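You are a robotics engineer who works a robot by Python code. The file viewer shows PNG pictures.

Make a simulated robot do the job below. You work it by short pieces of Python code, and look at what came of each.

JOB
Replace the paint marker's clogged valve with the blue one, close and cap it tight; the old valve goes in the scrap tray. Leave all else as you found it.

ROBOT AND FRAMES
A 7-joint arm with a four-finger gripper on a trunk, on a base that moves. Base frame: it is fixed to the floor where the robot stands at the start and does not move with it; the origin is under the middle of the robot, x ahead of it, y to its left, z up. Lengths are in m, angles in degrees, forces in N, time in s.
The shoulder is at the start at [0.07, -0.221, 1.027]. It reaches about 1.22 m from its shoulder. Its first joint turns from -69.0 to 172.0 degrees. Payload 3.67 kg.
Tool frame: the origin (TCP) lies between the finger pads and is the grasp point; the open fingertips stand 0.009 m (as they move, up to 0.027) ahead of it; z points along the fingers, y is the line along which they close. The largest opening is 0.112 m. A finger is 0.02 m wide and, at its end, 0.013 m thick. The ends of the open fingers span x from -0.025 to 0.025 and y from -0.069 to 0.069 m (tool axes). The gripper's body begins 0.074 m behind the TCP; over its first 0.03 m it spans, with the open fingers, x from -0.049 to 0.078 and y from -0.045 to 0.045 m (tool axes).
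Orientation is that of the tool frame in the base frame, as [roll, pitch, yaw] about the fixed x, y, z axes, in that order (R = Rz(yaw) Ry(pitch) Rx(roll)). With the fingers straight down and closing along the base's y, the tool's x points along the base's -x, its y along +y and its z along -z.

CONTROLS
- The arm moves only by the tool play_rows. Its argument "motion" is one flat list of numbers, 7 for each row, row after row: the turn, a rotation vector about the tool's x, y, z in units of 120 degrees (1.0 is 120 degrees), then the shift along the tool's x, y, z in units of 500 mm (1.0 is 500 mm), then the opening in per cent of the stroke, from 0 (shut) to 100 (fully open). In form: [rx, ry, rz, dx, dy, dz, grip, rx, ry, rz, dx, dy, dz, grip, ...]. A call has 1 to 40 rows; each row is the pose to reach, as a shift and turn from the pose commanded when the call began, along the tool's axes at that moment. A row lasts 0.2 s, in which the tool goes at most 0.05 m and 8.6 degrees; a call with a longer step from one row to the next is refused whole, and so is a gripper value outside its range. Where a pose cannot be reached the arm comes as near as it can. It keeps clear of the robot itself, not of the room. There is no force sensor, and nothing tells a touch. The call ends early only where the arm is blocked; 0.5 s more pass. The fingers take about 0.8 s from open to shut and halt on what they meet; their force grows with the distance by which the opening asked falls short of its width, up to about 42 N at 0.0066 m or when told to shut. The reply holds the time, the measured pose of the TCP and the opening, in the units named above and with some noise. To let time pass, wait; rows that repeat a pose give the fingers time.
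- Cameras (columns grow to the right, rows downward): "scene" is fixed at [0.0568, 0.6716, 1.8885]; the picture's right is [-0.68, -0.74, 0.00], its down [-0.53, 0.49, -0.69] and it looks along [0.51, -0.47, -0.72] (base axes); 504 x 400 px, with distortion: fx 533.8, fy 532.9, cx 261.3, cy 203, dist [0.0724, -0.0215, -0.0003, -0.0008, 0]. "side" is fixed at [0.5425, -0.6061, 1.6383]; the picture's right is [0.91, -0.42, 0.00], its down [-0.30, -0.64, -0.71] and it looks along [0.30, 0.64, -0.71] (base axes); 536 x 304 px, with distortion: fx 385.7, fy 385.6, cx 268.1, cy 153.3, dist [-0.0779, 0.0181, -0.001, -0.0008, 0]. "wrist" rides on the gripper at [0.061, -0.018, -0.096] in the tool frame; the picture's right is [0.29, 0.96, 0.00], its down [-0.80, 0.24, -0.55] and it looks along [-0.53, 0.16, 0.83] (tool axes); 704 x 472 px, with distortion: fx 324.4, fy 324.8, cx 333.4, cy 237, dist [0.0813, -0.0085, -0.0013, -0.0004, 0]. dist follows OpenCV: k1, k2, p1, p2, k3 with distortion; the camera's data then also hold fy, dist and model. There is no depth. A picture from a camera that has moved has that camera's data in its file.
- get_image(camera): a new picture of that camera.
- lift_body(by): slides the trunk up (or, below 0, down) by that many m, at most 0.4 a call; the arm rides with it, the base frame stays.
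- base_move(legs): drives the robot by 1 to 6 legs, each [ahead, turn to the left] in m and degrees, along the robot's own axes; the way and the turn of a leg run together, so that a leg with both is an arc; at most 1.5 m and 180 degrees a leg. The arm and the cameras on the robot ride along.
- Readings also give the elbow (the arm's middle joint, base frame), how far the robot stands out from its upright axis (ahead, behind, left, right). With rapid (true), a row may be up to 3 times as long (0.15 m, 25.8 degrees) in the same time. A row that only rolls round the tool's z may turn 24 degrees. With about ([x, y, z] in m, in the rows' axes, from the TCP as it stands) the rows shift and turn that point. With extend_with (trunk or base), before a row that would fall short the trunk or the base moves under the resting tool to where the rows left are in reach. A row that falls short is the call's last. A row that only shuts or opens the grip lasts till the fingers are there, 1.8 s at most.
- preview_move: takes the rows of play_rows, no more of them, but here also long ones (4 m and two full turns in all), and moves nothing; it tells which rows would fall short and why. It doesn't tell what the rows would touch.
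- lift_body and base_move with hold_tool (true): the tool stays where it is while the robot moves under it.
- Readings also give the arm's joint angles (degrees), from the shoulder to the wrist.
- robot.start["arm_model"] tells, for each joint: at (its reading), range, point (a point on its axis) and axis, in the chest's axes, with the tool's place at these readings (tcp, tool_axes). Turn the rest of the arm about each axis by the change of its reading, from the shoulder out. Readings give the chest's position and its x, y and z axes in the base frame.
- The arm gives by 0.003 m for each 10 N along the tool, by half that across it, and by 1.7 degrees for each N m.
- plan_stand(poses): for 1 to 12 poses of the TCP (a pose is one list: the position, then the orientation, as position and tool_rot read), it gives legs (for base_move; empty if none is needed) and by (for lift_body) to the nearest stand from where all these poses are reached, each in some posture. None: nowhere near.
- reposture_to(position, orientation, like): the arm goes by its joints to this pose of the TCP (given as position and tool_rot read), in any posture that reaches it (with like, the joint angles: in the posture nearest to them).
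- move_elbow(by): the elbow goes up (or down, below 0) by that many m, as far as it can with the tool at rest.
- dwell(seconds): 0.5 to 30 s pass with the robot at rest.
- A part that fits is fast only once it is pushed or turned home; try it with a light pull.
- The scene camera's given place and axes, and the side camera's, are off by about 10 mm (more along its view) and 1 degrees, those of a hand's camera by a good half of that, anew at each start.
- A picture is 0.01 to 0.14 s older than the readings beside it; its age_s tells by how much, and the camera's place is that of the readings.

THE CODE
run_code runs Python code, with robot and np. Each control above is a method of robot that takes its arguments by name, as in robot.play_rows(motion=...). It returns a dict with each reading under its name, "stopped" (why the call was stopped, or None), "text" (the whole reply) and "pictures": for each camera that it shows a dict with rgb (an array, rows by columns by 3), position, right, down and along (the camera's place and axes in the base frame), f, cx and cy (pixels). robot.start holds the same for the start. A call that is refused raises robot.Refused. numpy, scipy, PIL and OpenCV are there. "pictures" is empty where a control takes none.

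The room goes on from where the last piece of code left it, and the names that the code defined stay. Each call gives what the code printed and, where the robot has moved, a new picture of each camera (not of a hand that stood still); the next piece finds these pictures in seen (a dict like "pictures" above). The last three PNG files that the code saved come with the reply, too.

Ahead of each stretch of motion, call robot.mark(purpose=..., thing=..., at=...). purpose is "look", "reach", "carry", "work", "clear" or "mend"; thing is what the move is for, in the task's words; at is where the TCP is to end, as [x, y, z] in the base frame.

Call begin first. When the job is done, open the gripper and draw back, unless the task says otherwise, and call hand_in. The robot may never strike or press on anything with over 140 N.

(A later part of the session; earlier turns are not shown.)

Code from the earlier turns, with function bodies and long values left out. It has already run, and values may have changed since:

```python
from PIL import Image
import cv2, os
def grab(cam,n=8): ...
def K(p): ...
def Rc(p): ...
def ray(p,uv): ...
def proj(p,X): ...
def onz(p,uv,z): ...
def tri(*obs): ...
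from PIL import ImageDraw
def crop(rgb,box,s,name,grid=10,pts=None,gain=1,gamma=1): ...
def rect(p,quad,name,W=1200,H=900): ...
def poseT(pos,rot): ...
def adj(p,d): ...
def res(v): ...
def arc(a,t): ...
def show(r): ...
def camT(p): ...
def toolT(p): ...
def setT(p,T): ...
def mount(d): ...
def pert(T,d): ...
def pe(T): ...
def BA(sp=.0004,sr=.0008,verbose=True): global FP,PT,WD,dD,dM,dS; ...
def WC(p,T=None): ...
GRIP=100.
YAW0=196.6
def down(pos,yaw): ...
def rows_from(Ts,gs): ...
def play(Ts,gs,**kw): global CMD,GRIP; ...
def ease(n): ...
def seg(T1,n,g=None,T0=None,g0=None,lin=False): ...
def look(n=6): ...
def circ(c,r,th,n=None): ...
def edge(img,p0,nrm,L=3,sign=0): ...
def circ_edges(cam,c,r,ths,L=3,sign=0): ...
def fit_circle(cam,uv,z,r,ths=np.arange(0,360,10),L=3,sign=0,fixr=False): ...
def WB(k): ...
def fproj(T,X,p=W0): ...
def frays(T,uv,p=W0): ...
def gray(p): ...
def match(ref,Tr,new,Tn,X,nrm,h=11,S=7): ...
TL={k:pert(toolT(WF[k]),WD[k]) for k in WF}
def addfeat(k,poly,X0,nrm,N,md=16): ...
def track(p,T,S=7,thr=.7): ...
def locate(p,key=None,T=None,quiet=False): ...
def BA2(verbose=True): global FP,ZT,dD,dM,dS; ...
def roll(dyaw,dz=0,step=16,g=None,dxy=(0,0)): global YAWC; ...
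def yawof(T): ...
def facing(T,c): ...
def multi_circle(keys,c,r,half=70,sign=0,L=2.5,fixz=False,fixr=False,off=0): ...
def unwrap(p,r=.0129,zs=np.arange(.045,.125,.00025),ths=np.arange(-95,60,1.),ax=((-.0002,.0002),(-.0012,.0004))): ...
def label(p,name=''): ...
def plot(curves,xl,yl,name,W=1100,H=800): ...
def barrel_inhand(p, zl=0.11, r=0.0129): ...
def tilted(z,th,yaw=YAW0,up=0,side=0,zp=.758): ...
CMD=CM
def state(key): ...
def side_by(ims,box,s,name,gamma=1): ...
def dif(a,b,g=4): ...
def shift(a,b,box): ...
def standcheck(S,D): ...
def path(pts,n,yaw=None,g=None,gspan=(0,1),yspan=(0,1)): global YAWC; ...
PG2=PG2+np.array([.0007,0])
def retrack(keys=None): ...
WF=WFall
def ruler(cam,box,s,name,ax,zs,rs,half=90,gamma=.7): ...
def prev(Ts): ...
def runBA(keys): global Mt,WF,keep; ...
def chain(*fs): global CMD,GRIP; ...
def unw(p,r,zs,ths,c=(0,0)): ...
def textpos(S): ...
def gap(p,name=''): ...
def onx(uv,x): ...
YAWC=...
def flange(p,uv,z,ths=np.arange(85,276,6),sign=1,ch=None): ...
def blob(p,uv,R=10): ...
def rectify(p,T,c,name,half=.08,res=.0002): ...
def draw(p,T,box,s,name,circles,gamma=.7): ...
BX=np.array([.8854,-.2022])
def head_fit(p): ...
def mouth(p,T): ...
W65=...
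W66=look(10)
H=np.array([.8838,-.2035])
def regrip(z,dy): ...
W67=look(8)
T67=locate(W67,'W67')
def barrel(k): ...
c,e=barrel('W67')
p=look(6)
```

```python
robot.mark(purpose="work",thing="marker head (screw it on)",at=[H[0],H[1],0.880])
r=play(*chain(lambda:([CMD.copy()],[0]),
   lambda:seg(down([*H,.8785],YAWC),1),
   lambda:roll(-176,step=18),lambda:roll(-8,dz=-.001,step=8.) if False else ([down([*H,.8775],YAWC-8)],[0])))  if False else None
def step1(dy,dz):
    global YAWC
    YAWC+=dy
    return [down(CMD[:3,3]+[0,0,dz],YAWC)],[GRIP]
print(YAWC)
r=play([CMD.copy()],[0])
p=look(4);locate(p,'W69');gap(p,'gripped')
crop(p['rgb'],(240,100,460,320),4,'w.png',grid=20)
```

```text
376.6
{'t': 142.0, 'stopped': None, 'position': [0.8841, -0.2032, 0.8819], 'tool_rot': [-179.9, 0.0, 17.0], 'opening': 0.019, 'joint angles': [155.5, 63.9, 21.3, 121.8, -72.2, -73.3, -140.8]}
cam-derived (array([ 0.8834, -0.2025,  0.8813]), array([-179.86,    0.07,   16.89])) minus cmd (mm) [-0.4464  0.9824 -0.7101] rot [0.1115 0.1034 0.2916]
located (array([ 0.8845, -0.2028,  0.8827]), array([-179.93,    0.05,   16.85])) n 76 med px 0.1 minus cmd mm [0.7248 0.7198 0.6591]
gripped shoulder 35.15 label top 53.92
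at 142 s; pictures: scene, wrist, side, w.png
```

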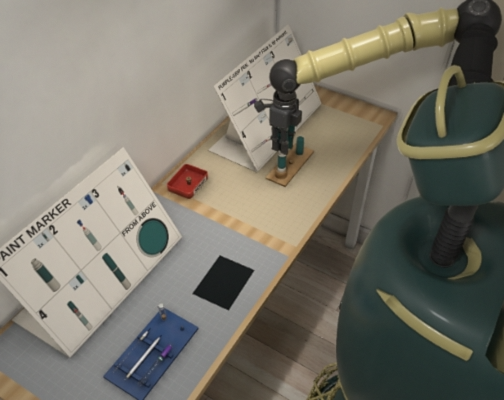

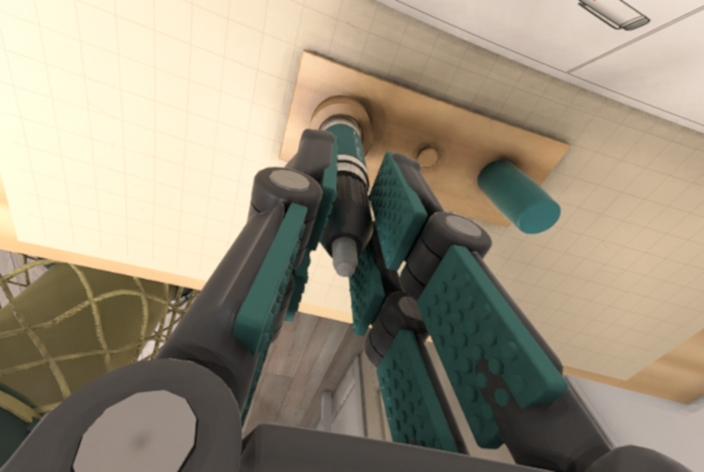

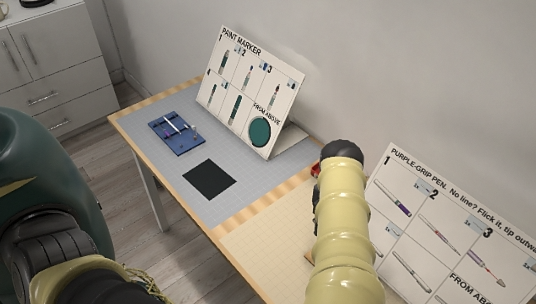

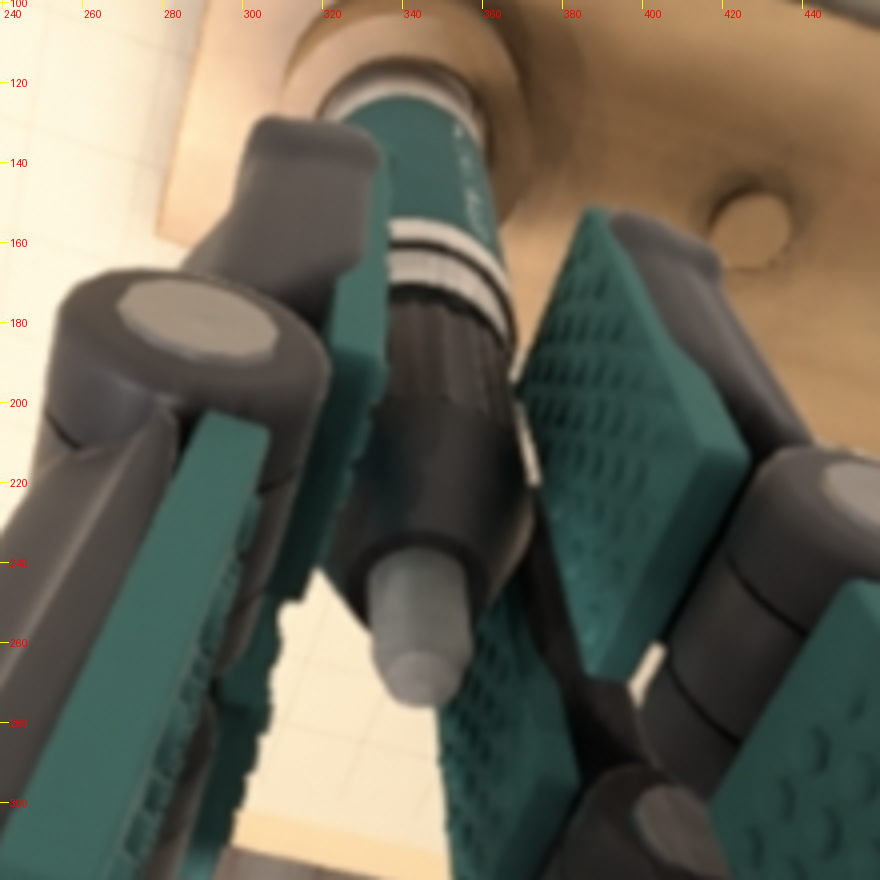

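```python
robot.mark(purpose="work",thing="marker head (screw it on)",at=[H[0],H[1],0.880])
r=play(*chain(lambda:([down([*H,.879],YAWC)],[0]),lambda:step1(-6,-.0003),lambda:roll(-174,step=18),lambda:step1(-8,-.001),lambda:roll(-172,step=18)))
p=look(4);locate(p,'W70');gap(p,'after 540');barrel('W70')
crop(p['rgb'],(240,100,460,320),4,'w.png',grid=20)
```

```text
{'t': 146.9, 'stopped': None, 'position': [0.8839, -0.2012, 0.8805], 'tool_rot': [179.9, -0.2, 16.9], 'opening': 0.019, 'joint angles': [154.7, 3.8, -22.1, 121.9, 10.9, -33.5, 149.1]}
cam-derived (array([ 0.8824, -0.2017,  0.881 ]), array([179.9 ,  -0.09,  16.84])) minus cmd (mm) [-1.4086  1.8286  3.2961] rot [-0.0675 -0.1159  0.2433]
located (array([ 0.8846, -0.2022,  0.8807]), array([179.93,  -0.18,  16.83])) n 74 med px 0.1 minus cmd mm [0.7766 1.3408 2.9504]
after 540 shoulder 33.3 label top 51.99
barrel [ 0.8847 -0.2019  0.835 ] minus tool mm [0.1474 0.2606]
at 147 s; pictures: scene, wrist, side, w.png
```

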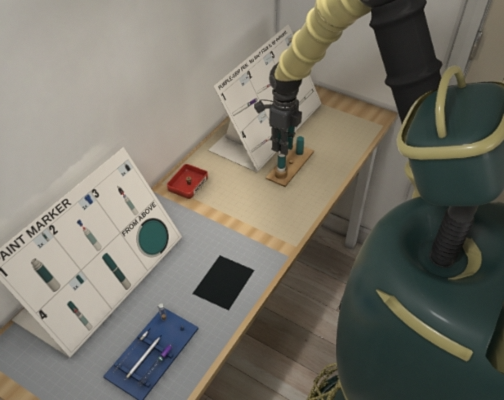

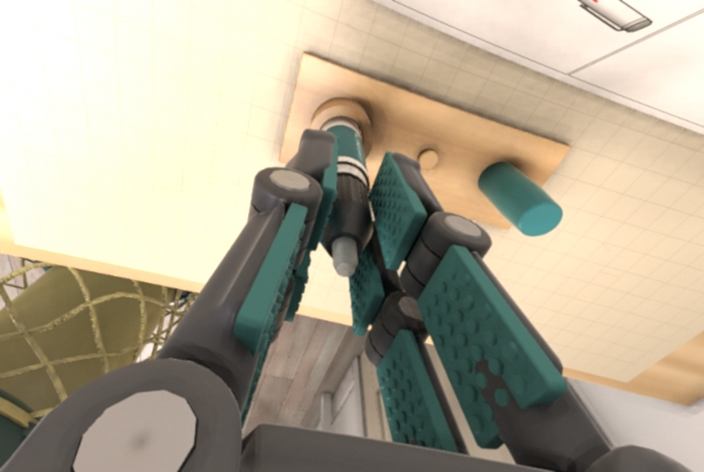

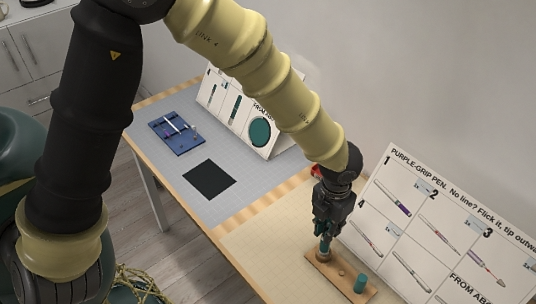

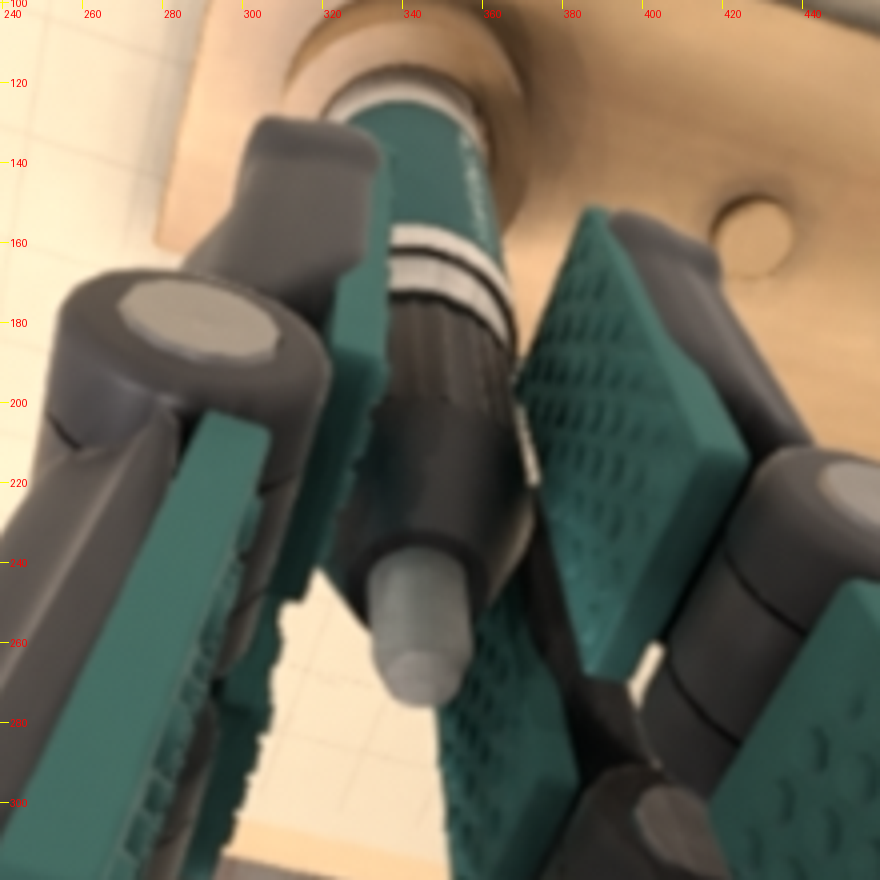

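```python
robot.mark(purpose="work",thing="marker head (screw it on)",at=[H[0],H[1],0.880])
r=play(*regrip(.8800,360))
p=look(4);locate(p,'W71');gap(p,'open');barrel('W71')
crop(p['rgb'],(240,100,460,320),4,'w.png',grid=20)
```

```text
{'t': 151.5, 'stopped': None, 'position': [0.8844, -0.2003, 0.8798], 'tool_rot': [-179.9, 0.1, 16.8], 'opening': 0.035, 'joint angles': [154.9, 63.7, 21.4, 121.6, -72.3, -72.9, -140.7]}
cam-derived (array([ 0.8867, -0.2026,  0.8819]), array([-179.94,    0.16,   16.76])) minus cmd (mm) [2.8648 0.938  1.9113] rot [0.0139 0.1695 0.1635]
located (array([ 0.8864, -0.2021,  0.8812]), array([-179.93,    0.15,   16.79])) n 69 med px 0.09 minus cmd mm [2.5581 1.4211 1.156 ]
open shoulder 30.88 label top 48.96
barrel [ 0.8851 -0.2023  0.835 ] minus tool mm [-1.216  -0.2269]
at 151 s; pictures: scene, wrist, side, w.png
```

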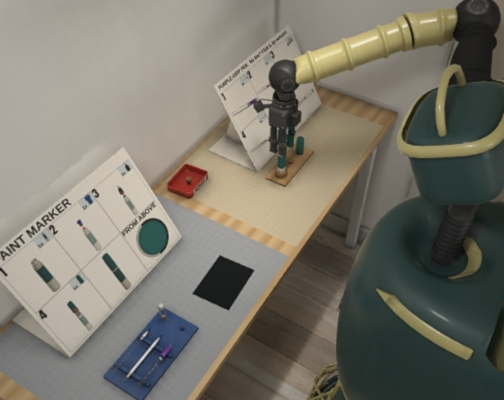

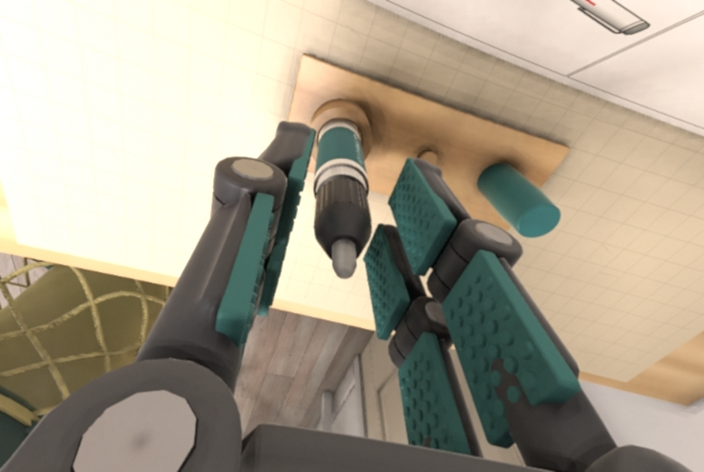

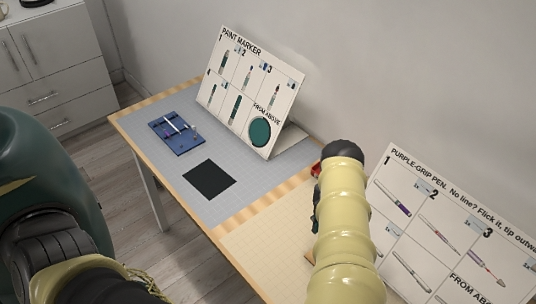

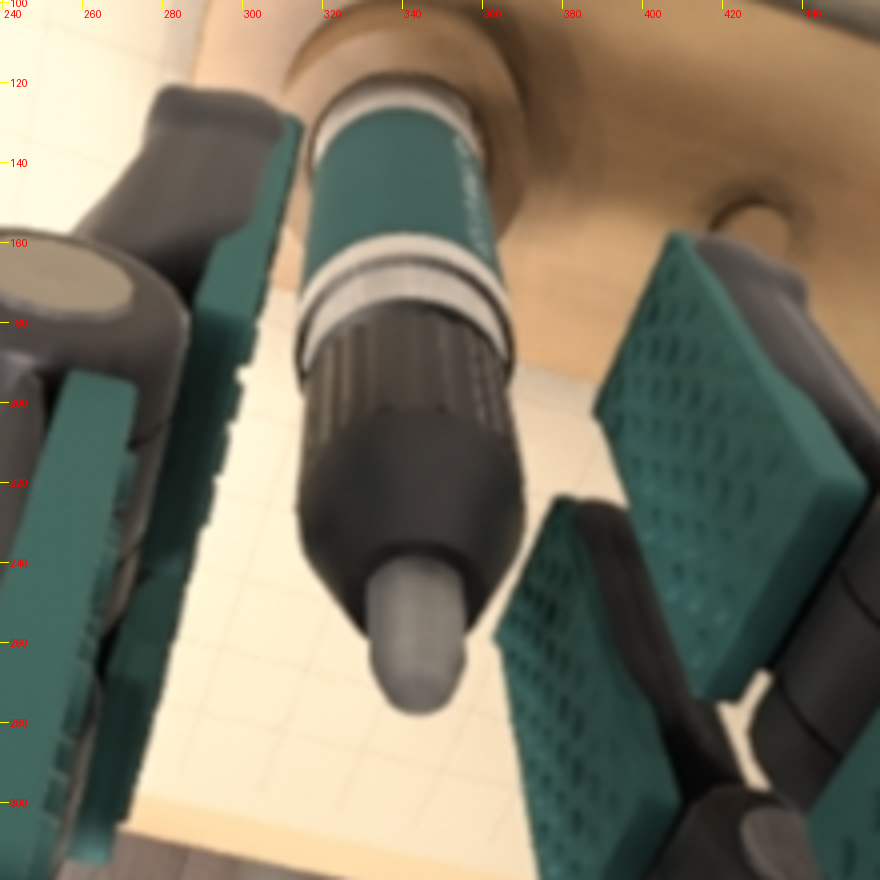

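```python
robot.mark(purpose="work",thing="marker head (screw it on)",at=[H[0],H[1],0.878])
r=play(*chain(lambda:([down([H[0]-.0012,H[1]-.0003,.8795],YAWC)],[GRIP]),lambda:([CMD.copy()],[0])))
p=look(4);T=locate(p,'W72');gap(p,'gripped');barrel('W72')
ok=0.0183<r['opening']<0.0197
print(ok)
if ok:
    zc=T[2,3]
    r=play(*chain(lambda:([down([H[0]-.0004,H[1],zc-.0037],YAWC)],[0]),lambda:step1(-6,-.0003),lambda:roll(-174,step=18),lambda:step1(-8,-.001),lambda:roll(-172,step=18)))
    p=look(4);locate(p,'W73');gap(p,'after 900');barrel('W73')
crop(p['rgb'],(240,100,460,320),4,'w.png',grid=20)
```

```text
{'t': 152.1, 'stopped': None, 'position': [0.8829, -0.2019, 0.8795], 'tool_rot': [-179.9, 0.1, 16.8], 'opening': 0.0191, 'joint angles': [154.9, 64.2, 21.8, 121.9, -72.5, -73.4, -140.3]}
cam-derived (array([ 0.8824, -0.2024,  0.8807]), array([-179.85,    0.03,   16.66])) minus cmd (mm) [-0.2288  1.435   1.2434] rot [0.1341 0.068  0.0605]
located (array([ 0.884, -0.202,  0.881]), array([-179.87,    0.05,   16.65])) n 76 med px 0.08 minus cmd mm [1.3543 1.7701 1.5203]
gripped shoulder 34.64 label top 53.83
barrel [ 0.8845 -0.2017  0.835 ] minus tool mm [0.5195 0.2997]
True
{'t': 157.3, 'stopped': None, 'position': [0.8823, -0.2021, 0.877], 'tool_rot': [-180.0, 0.0, 16.7], 'opening': 0.0191, 'joint angles': [154.3, 3.1, -22.5, 122.0, 12.7, -33.6, 147.6]}
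cam-derived (array([ 0.8834, -0.2017,  0.8771]), array([179.93,  -0.06,  16.66])) minus cmd (mm) [0.0223 1.8241 1.0973] rot [-0.0516 -0.0819  0.0609]
located (array([ 0.8844, -0.2024,  0.8788]), array([-180.  ,   -0.07,   16.69])) n 73 med px 0.09 minus cmd mm [0.9538 1.1081 2.8174]
after 900 shoulder 32.65 label top 51.31
barrel [ 0.8848 -0.202   0.835 ] minus tool mm [0.442  0.3597]
at 157 s; pictures: scene, wrist, side, w.png
```

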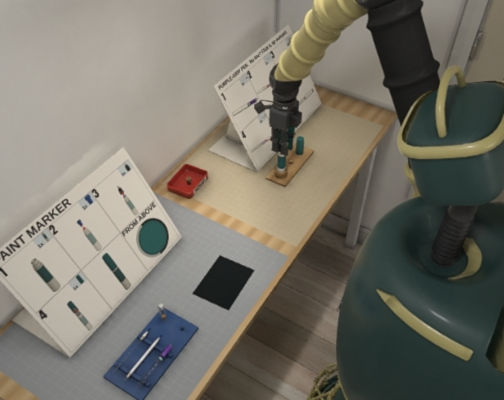

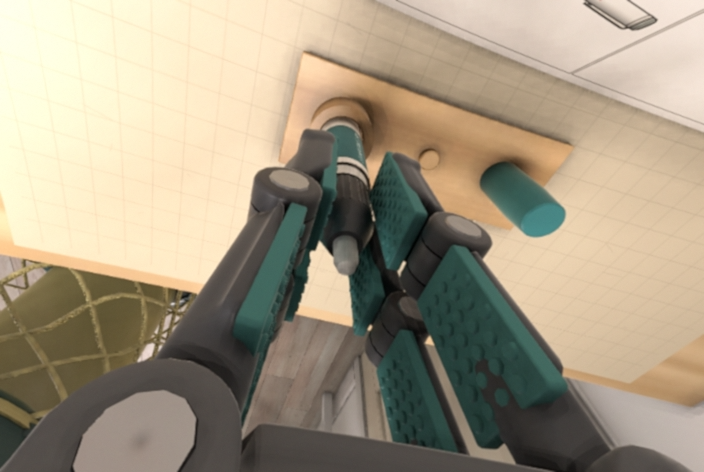

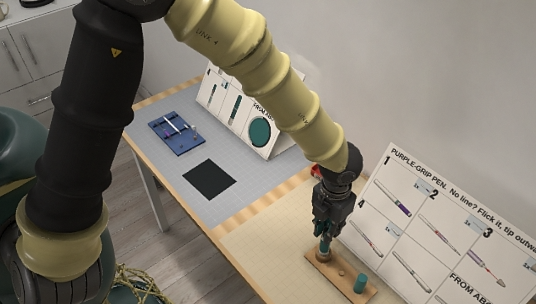

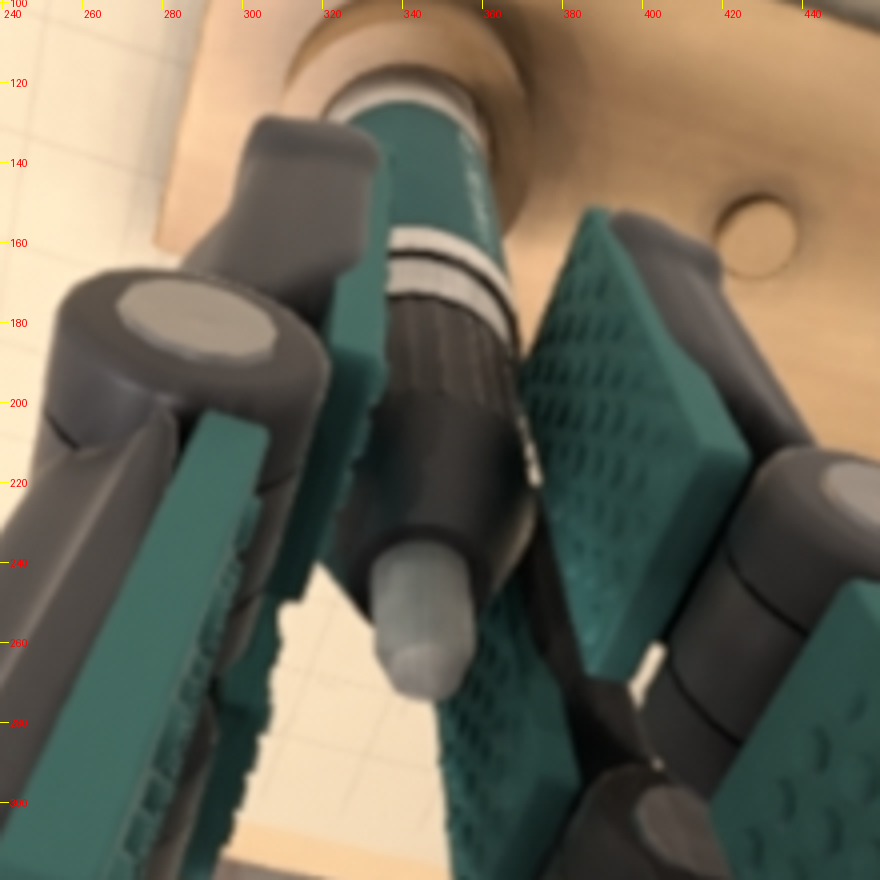

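```python
robot.mark(purpose="work",thing="marker head (screw it on)",at=[H[0],H[1],0.878])
H=np.array([.8833,-.2035])
r=play(*regrip(.8777,360))
p=look(4);locate(p,'W74');gap(p,'open');barrel('W74')
crop(p['rgb'],(240,100,460,320),4,'w.png',grid=20)
```

```text
{'t': 161.9, 'stopped': None, 'position': [0.8839, -0.2017, 0.8773], 'tool_rot': [180.0, 0.1, 16.9], 'opening': 0.0347, 'joint angles': [154.9, 63.9, 21.2, 121.9, -72.6, -72.9, -140.7]}
cam-derived (array([ 0.8843, -0.2025,  0.8775]), array([-179.98,    0.17,   16.93])) minus cmd (mm) [ 0.965   1.004  -0.1583] rot [-0.0353  0.1699  0.3268]
located (array([ 0.8851, -0.2028,  0.8778]), array([-179.97,    0.14,   16.94])) n 67 med px 0.09 minus cmd mm [1.7554 0.7151 0.11  ]
open shoulder 30.94 label top 49.42
barrel [ 0.885  -0.2023  0.835 ] minus tool mm [-0.0721  0.5272]
at 162 s; pictures: scene, wrist, side, w.png
```

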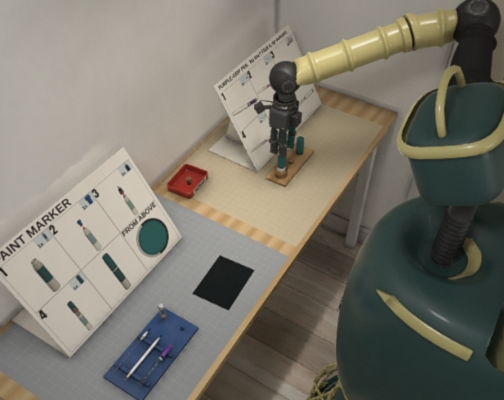

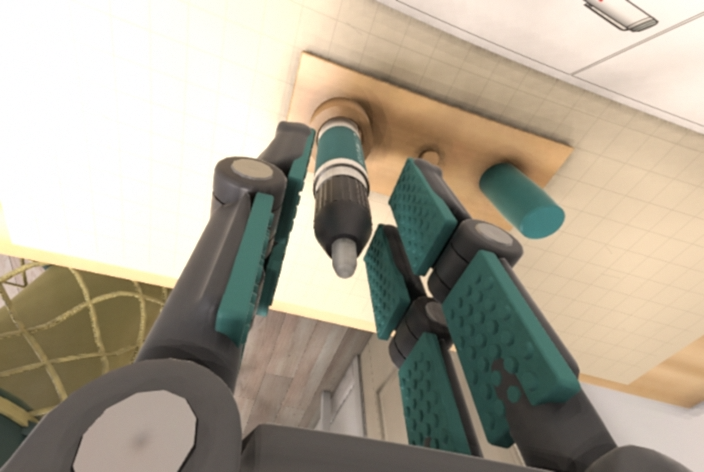

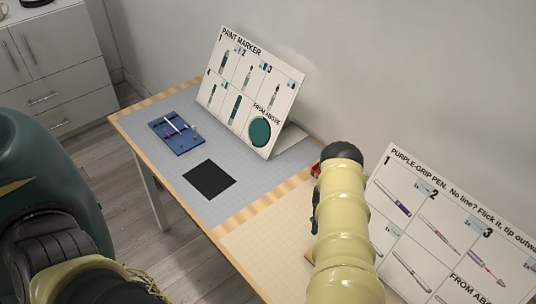

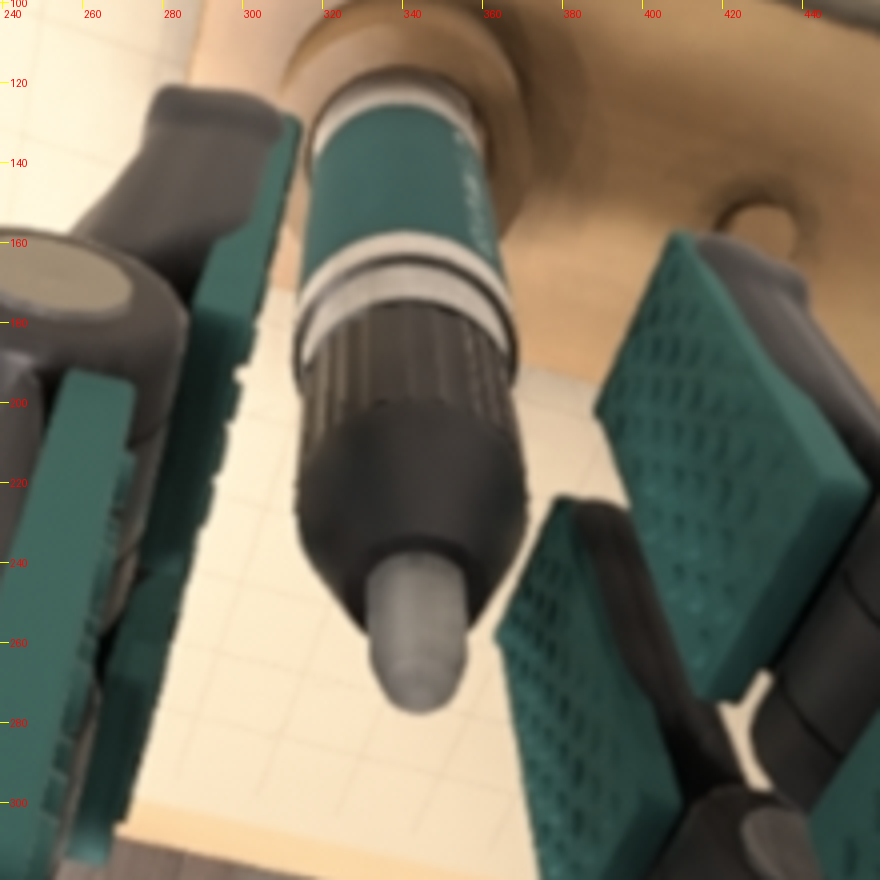

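```python
robot.mark(purpose="work",thing="marker head (screw it tight)",at=[H[0],H[1],0.877])
r=play([CMD.copy()],[0])
p=look(4);T=locate(p,'W75');gap(p,'gripped');barrel('W75')
ok=0.0183<r['opening']<0.0197
print(ok)
if ok:
    zc=T[2,3]
    r=play(*chain(lambda:([down([H[0]+.0003,H[1],zc-.005],YAWC)],[0]),lambda:step1(-6,-.001),lambda:roll(-126,step=18),lambda:roll(-48,dz=-.0055,step=8)))
    p=look(4);locate(p,'W76');gap(p,'after 1080');barrel('W76')
side_by([WF['W23']['rgb'],WF['W75']['rgb'],p['rgb']],(290,100,400,300),4,'w.png')
print(pe(TL['W23']))
```

```text
{'t': 162.5, 'stopped': None, 'position': [0.8841, -0.2017, 0.8776], 'tool_rot': [-179.9, 0.1, 16.9], 'opening': 0.0189, 'joint angles': [155.0, 63.9, 21.2, 121.8, -72.5, -72.9, -140.8]}
cam-derived (array([ 0.8846, -0.2025,  0.8779]), array([-179.9 ,    0.15,   16.9 ])) minus cmd (mm) [1.2538 0.9727 0.1857] rot [0.0523 0.1674 0.3026]
located (array([ 0.8851, -0.2028,  0.8778]), array([-179.91,    0.13,   16.88])) n 74 med px 0.09 minus cmd mm [1.7739 0.7015 0.1113]
gripped shoulder 30.63 label top 49.01
barrel [ 0.885  -0.2026  0.835 ] minus tool mm [-0.0546  0.1782]
True
{'t': 166.0, 'stopped': None, 'position': [0.8829, -0.2025, 0.8749], 'tool_rot': [-179.9, 0.4, -163.1], 'opening': 0.0189, 'joint angles': [161.9, 42.0, 0.8, 121.9, -55.7, -50.7, 27.8]}
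cam-derived (array([ 0.8844, -0.2032,  0.8756]), array([ 179.98,    0.35, -163.22])) minus cmd (mm) [0.7877 0.2956 9.3277] rot [ 0.1152 -0.3281  0.1824]
located (array([ 0.8847, -0.2023,  0.8766]), array([-179.97,    0.4 , -163.18])) n 80 med px 0.1 minus cmd mm [ 1.0911  1.2276 10.3198]
after 1080 shoulder 29.84 label top 48.01
barrel [ 0.8846 -0.201   0.835 ] minus tool mm [-0.0745  1.2851]
(array([ 0.8848, -0.2017,  0.8779]), array([-179.96,    0.21,   16.61]))
at 166 s; pictures: scene, wrist, side, w.png
```

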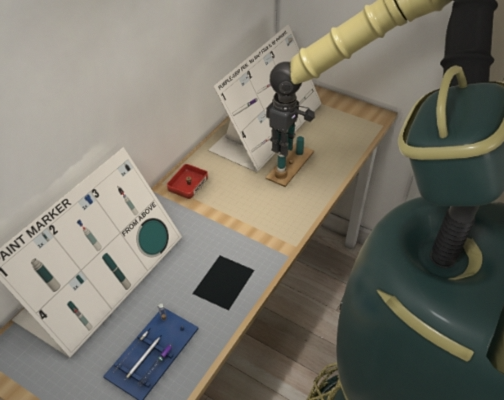

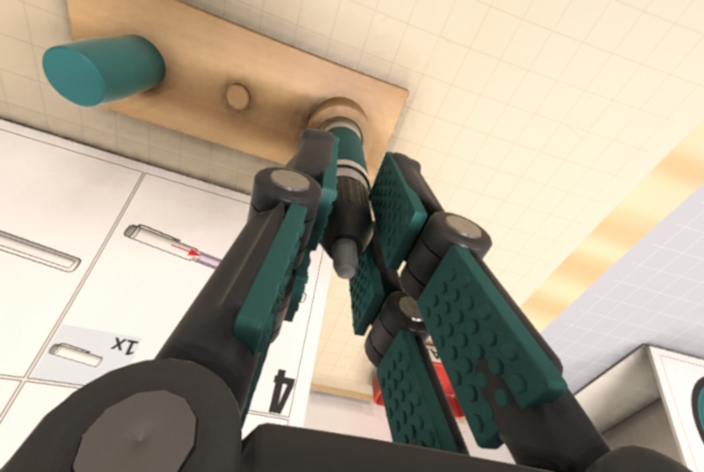

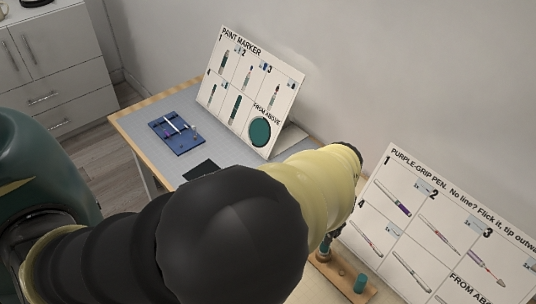

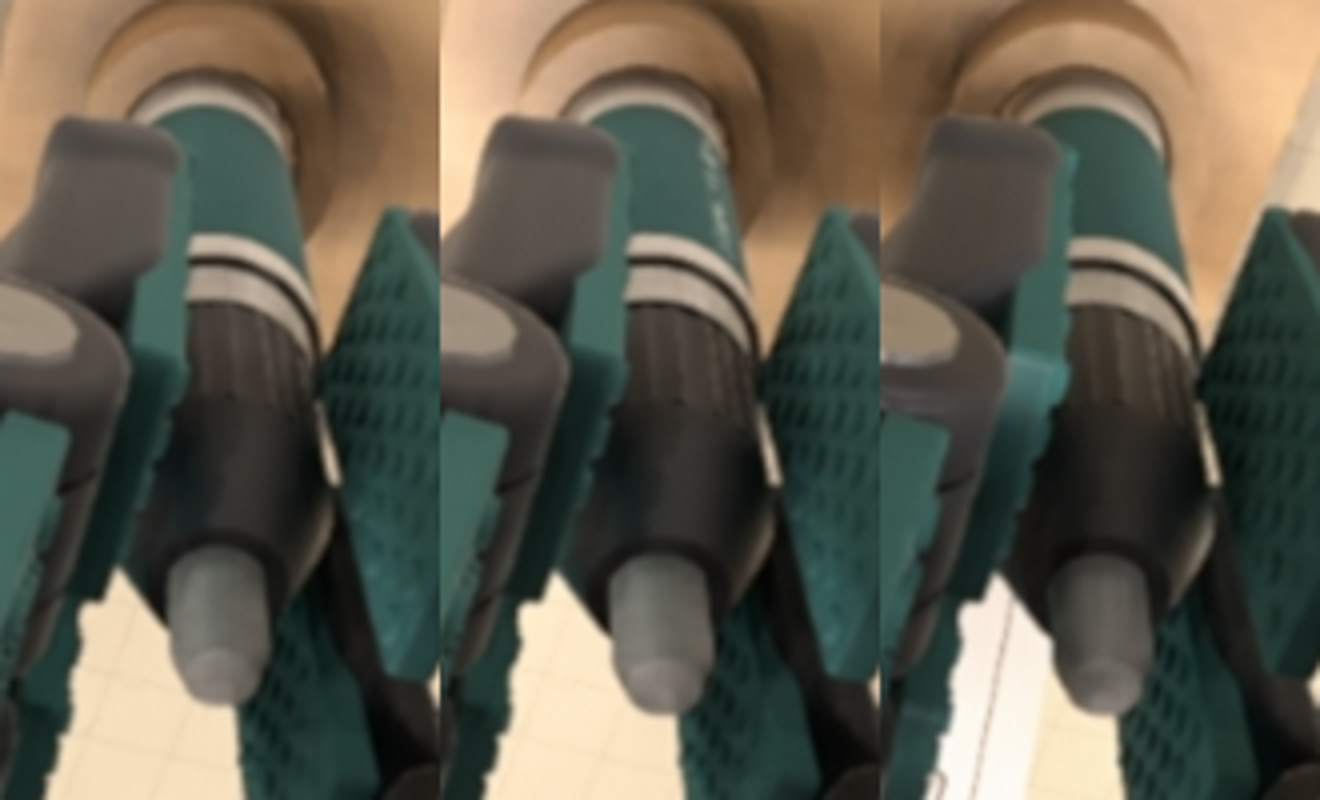

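```python
robot.mark(purpose="work",thing="marker head (screw it tight)",at=[H[0],H[1],0.876])
r=play(*chain(lambda:roll(-14,dz=-.0025,step=7),lambda:roll(-91,step=7.5)))
p=look(6);locate(p,'W77');gap(p,'tightened');barrel('W77')
side_by([WF['W23']['rgb'],WF['W76']['rgb'],p['rgb']],(290,100,400,300),4,'w.png')
s=grab('side',8);crop(s['rgb'],(300,205,380,300),9,'s.png')
c=grab('scene',8);crop(c['rgb'],(255,125,320,195),12,'c.png')
```

```text
{'t': 169.3, 'stopped': None, 'position': [0.8834, -0.2009, 0.876], 'tool_rot': [179.9, 0.1, 92.1], 'opening': 0.0189, 'joint angles': [158.8, 18.7, -12.9, 121.8, -22.0, -34.7, 103.7]}
cam-derived (array([ 0.8847, -0.202 ,  0.876 ]), array([179.89,   0.21,  92.22])) minus cmd (mm) [ 1.1149  1.469  12.2143] rot [-0.2092 -0.1186  0.6243]
located (array([ 0.8846, -0.2018,  0.8765]), array([179.79,   0.12,  92.16])) n 46 med px 0.21 minus cmd mm [ 0.9716  1.6828 12.649 ]
tightened shoulder 29.29 label top 47.77
barrel [ 0.8862 -0.202   0.835 ] minus tool mm [ 1.5841 -0.1789]
at 169 s; pictures: scene, wrist, side, w.png, s.png, c.png
```

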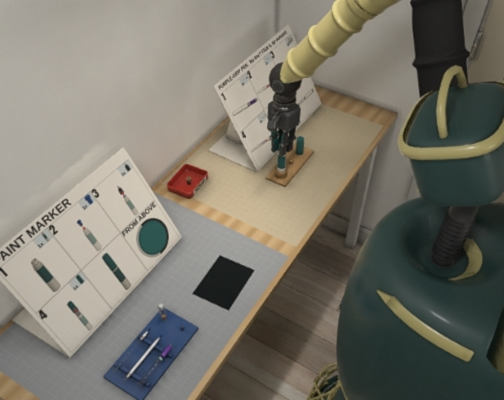

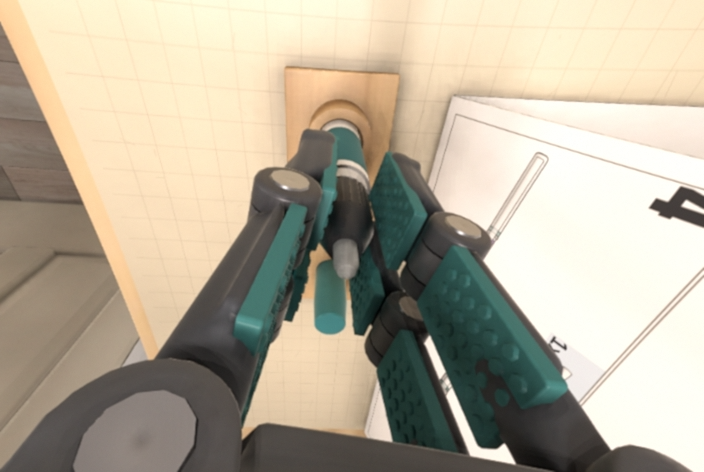

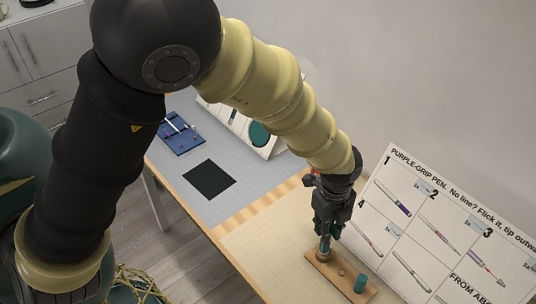

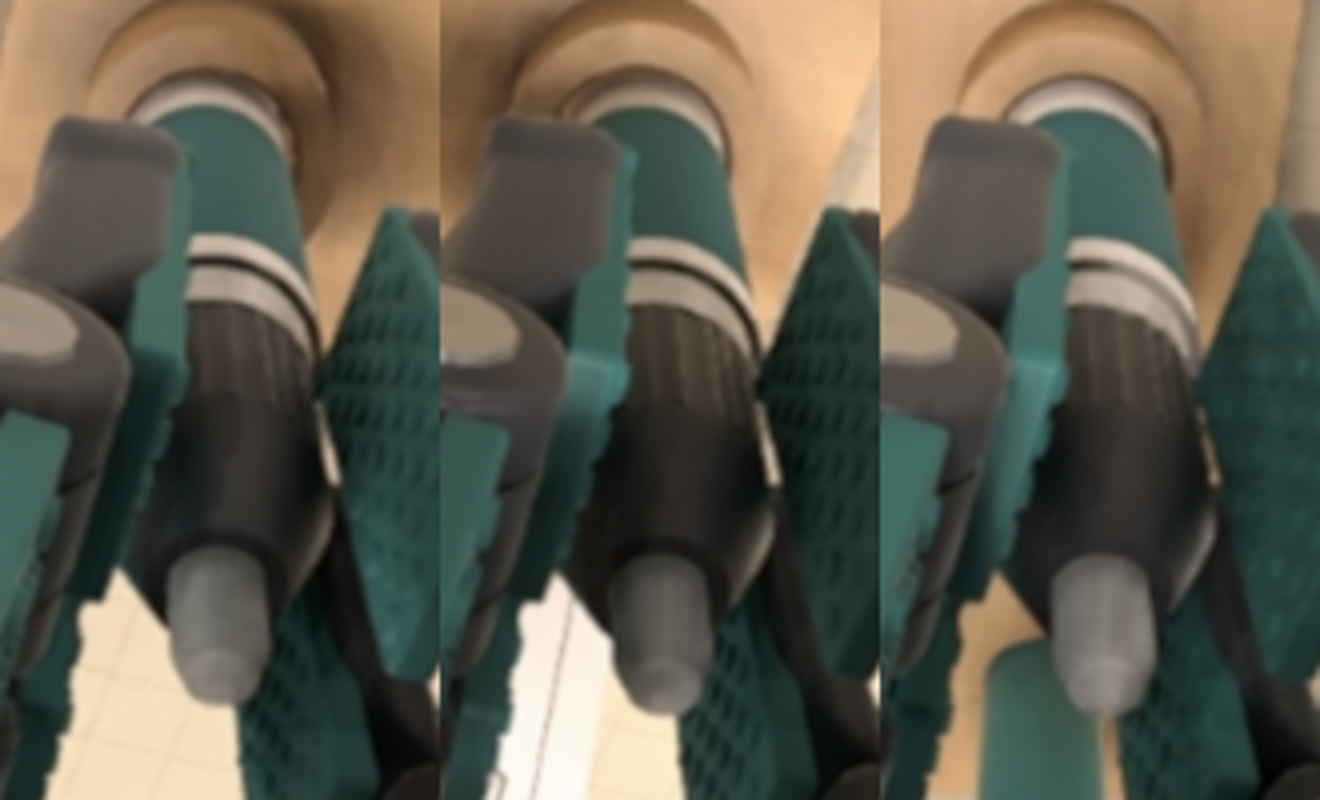

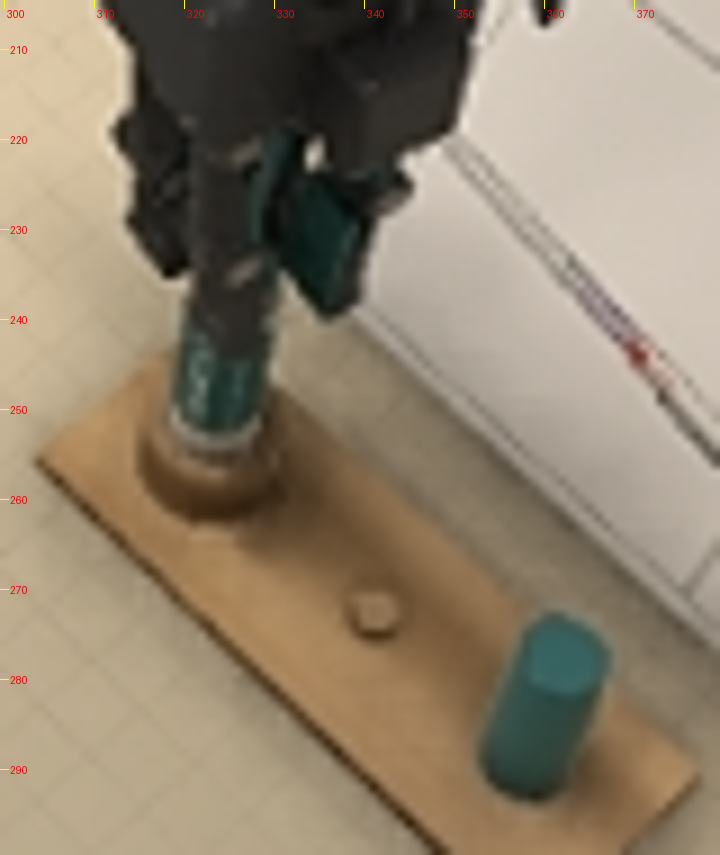

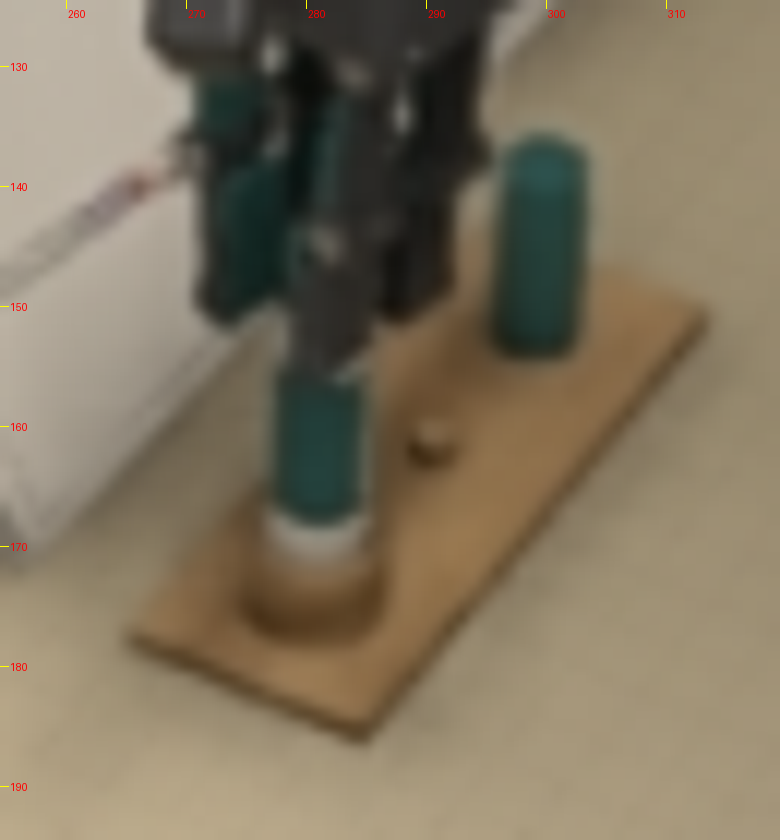

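```python
robot.mark(purpose="clear",thing="marker head",at=[H[0],H[1],0.876])
r=play(*chain(lambda:seg(down([*CMD[:2,3],.8752],YAWC),2),lambda:([CMD.copy()],[32])))
robot.mark(purpose="reach",thing="marker cap",at=[PG2[0],PG2[1],0.801])
r=play(*path([[*H,.91],[*H,.95],[*PG2,.95],[*PG2,.86],[*PG2,.8008]],20,yaw=YAW0,yspan=(.12,.8)))
p=look(6);T=locate(p,'W78')
Image.fromarray(p['rgb']).resize((1408,944),Image.BICUBIC).save('w.png')
print([k for k in WF])
```

```text
{'t': 170.6, 'stopped': None, 'position': [0.883, -0.2006, 0.8758], 'tool_rot': [-179.8, -0.1, 91.7], 'opening': 0.0358, 'joint angles': [159.0, 18.9, -12.7, 122.0, -22.0, -35.0, 104.4]}
max step 0.0207 max turn 7.7
{'t': 175.1, 'stopped': None, 'position': [0.9175, -0.3187, 0.7996], 'tool_rot': [180.0, -0.1, -163.3], 'opening': 0.0358, 'joint angles': [159.5, 47.9, -9.8, 115.2, -59.3, -46.8, 16.8]}
cam-derived (array([ 0.9181, -0.3191,  0.8004]), array([ 179.94,   -0.12, -163.25])) minus cmd (mm) [ 1.344   0.9075 -0.4446] rot [0.0232 0.1304 0.1463]
located (array([ 0.9175, -0.3185,  0.8003]), array([ 179.94,   -0.03, -163.22])) n 63 med px 0.12 minus cmd mm [ 0.6986  1.5237 -0.4562]
['W0', 'W1', 'W2', 'W3', 'W4', 'W5', 'W6', 'W7', 'W8', 'W9', 'W10', 'W11', 'W12', 'W13', 'W14', 'W15', 'W16', 'W17', 'W18', 'W19', 'W20', 'W21', 'W22', 'W23', 'W24', 'W25', 'W26', 'W27', 'W28', 'W29', 'W30', 'W31', 'W32', 'W33', 'W34', 'W35', 'W36', 'W37', 'W38', 'W39', 'W40', 'W41', 'W42', 'W43', 'W44', 'W45', 'W46', 'W47', 'W49', 'W50', 'W51', 'W52', 'W53', 'W54', 'W55', 'W56', 'W57', 'W58', 'W59', 'W60', 'W61', 'W62', 'W63', 'W64', 'W65', 'W66', 'W67', 'W68', 'W69', 'W70', 'W71', 'W72', 'W73', 'W74', 'W75', 'W76', 'W77', 'W78']
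at 175 s; pictures: scene, wrist, side, w.png
```

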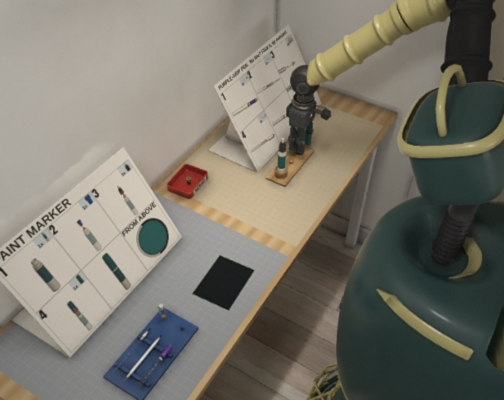

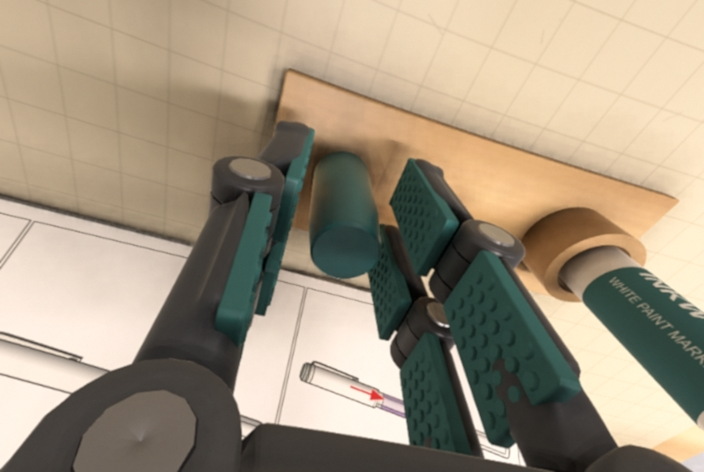

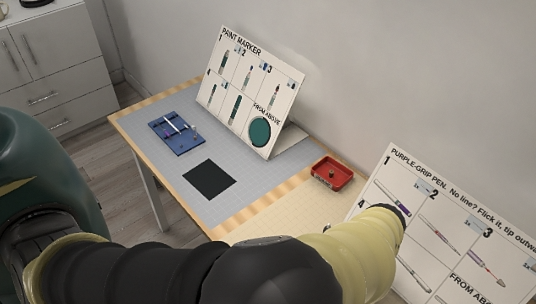

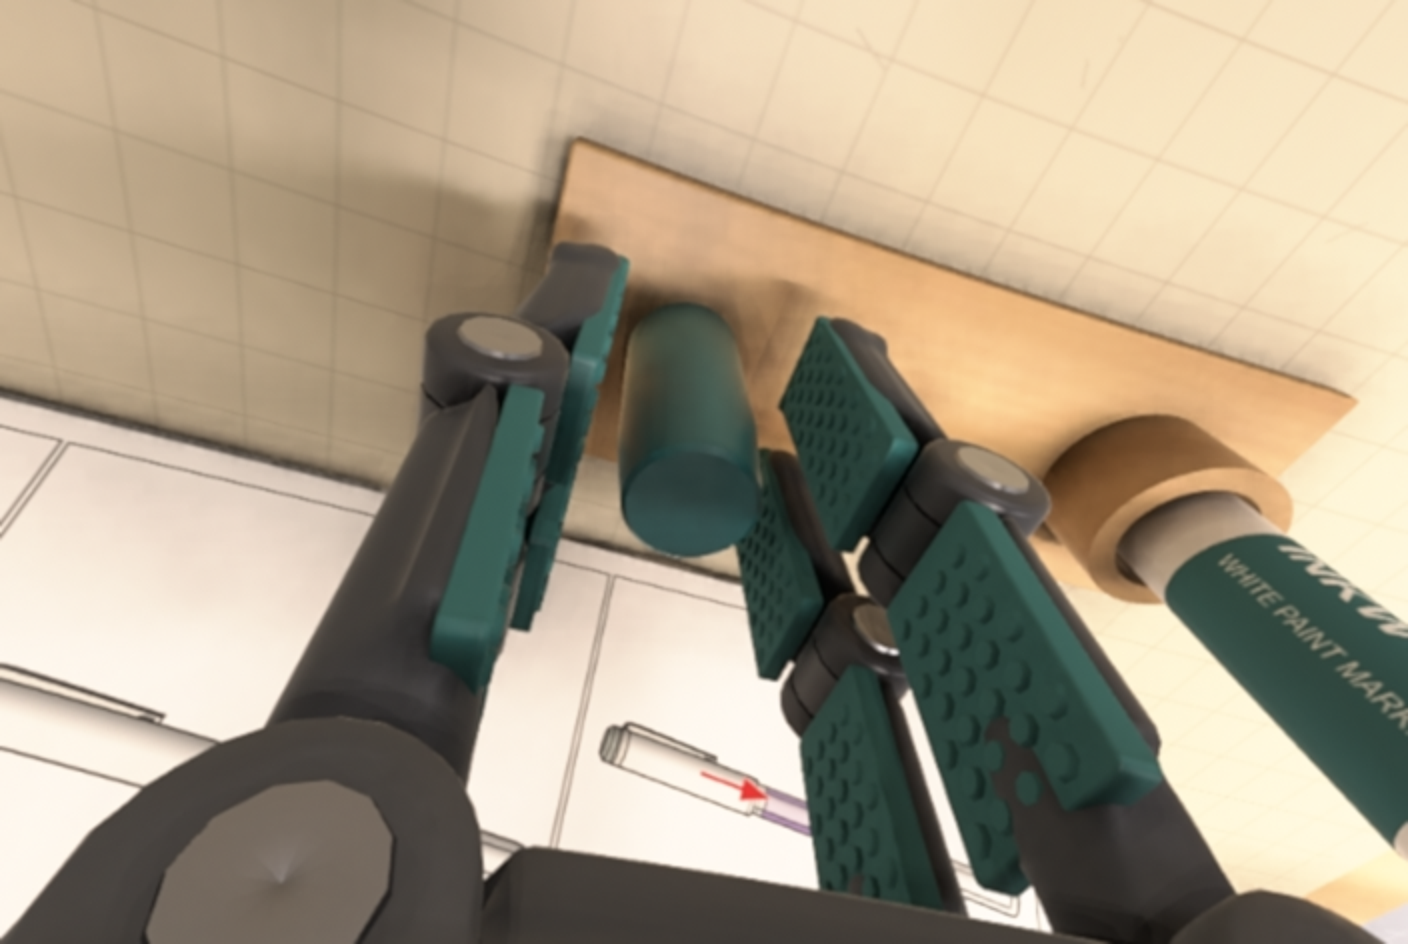

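```python
M_=mount(dM)
def base_unwrap(key,c,r=.0128,zs=np.arange(.835,.765,-.0002),ths=np.arange(0,360,.75)):
    Tc=TL[key]@M_
    TH,Z=np.meshgrid(np.radians(ths),zs)
    X=np.c_[c[0]+r*np.cos(TH).ravel(),c[1]+r*np.sin(TH).ravel(),Z.ravel()]
    U=fproj(Tc,X).astype(np.float32)
    im=cv2.remap(WF[key]['rgb'],U[:,0].reshape(TH.shape),U[:,1].reshape(TH.shape),cv2.INTER_CUBIC)
    vis=((Tc[:2,3]-X[:,:2])*np.c_[np.cos(TH).ravel(),np.sin(TH).ravel()]).sum(1).reshape(TH.shape)>0
    im[~vis]=0
    return im
ims=[]
for k,c in [('W2',(.8850,-.2025)),('W4',(.8850,-.2025)),('W74',(.885,-.2023)),('W78',(.8858,-.2020))]:
    im=Image.fromarray(base_unwrap(k,c)).resize((1440,280));d=ImageDraw.Draw(im)
    for a in range(0,360,10): d.line([(a*4,0),(a*4,8)],fill=(255,255,0));d.text((a*4+2,8),str(a),fill=(255,80,80))
    d.text((5,100),k,fill=(255,255,255));ims.append(np.array(im))
Image.fromarray(np.vstack(ims)).save('u.png')
```

```text
at 175 s; pictures: u.png
```

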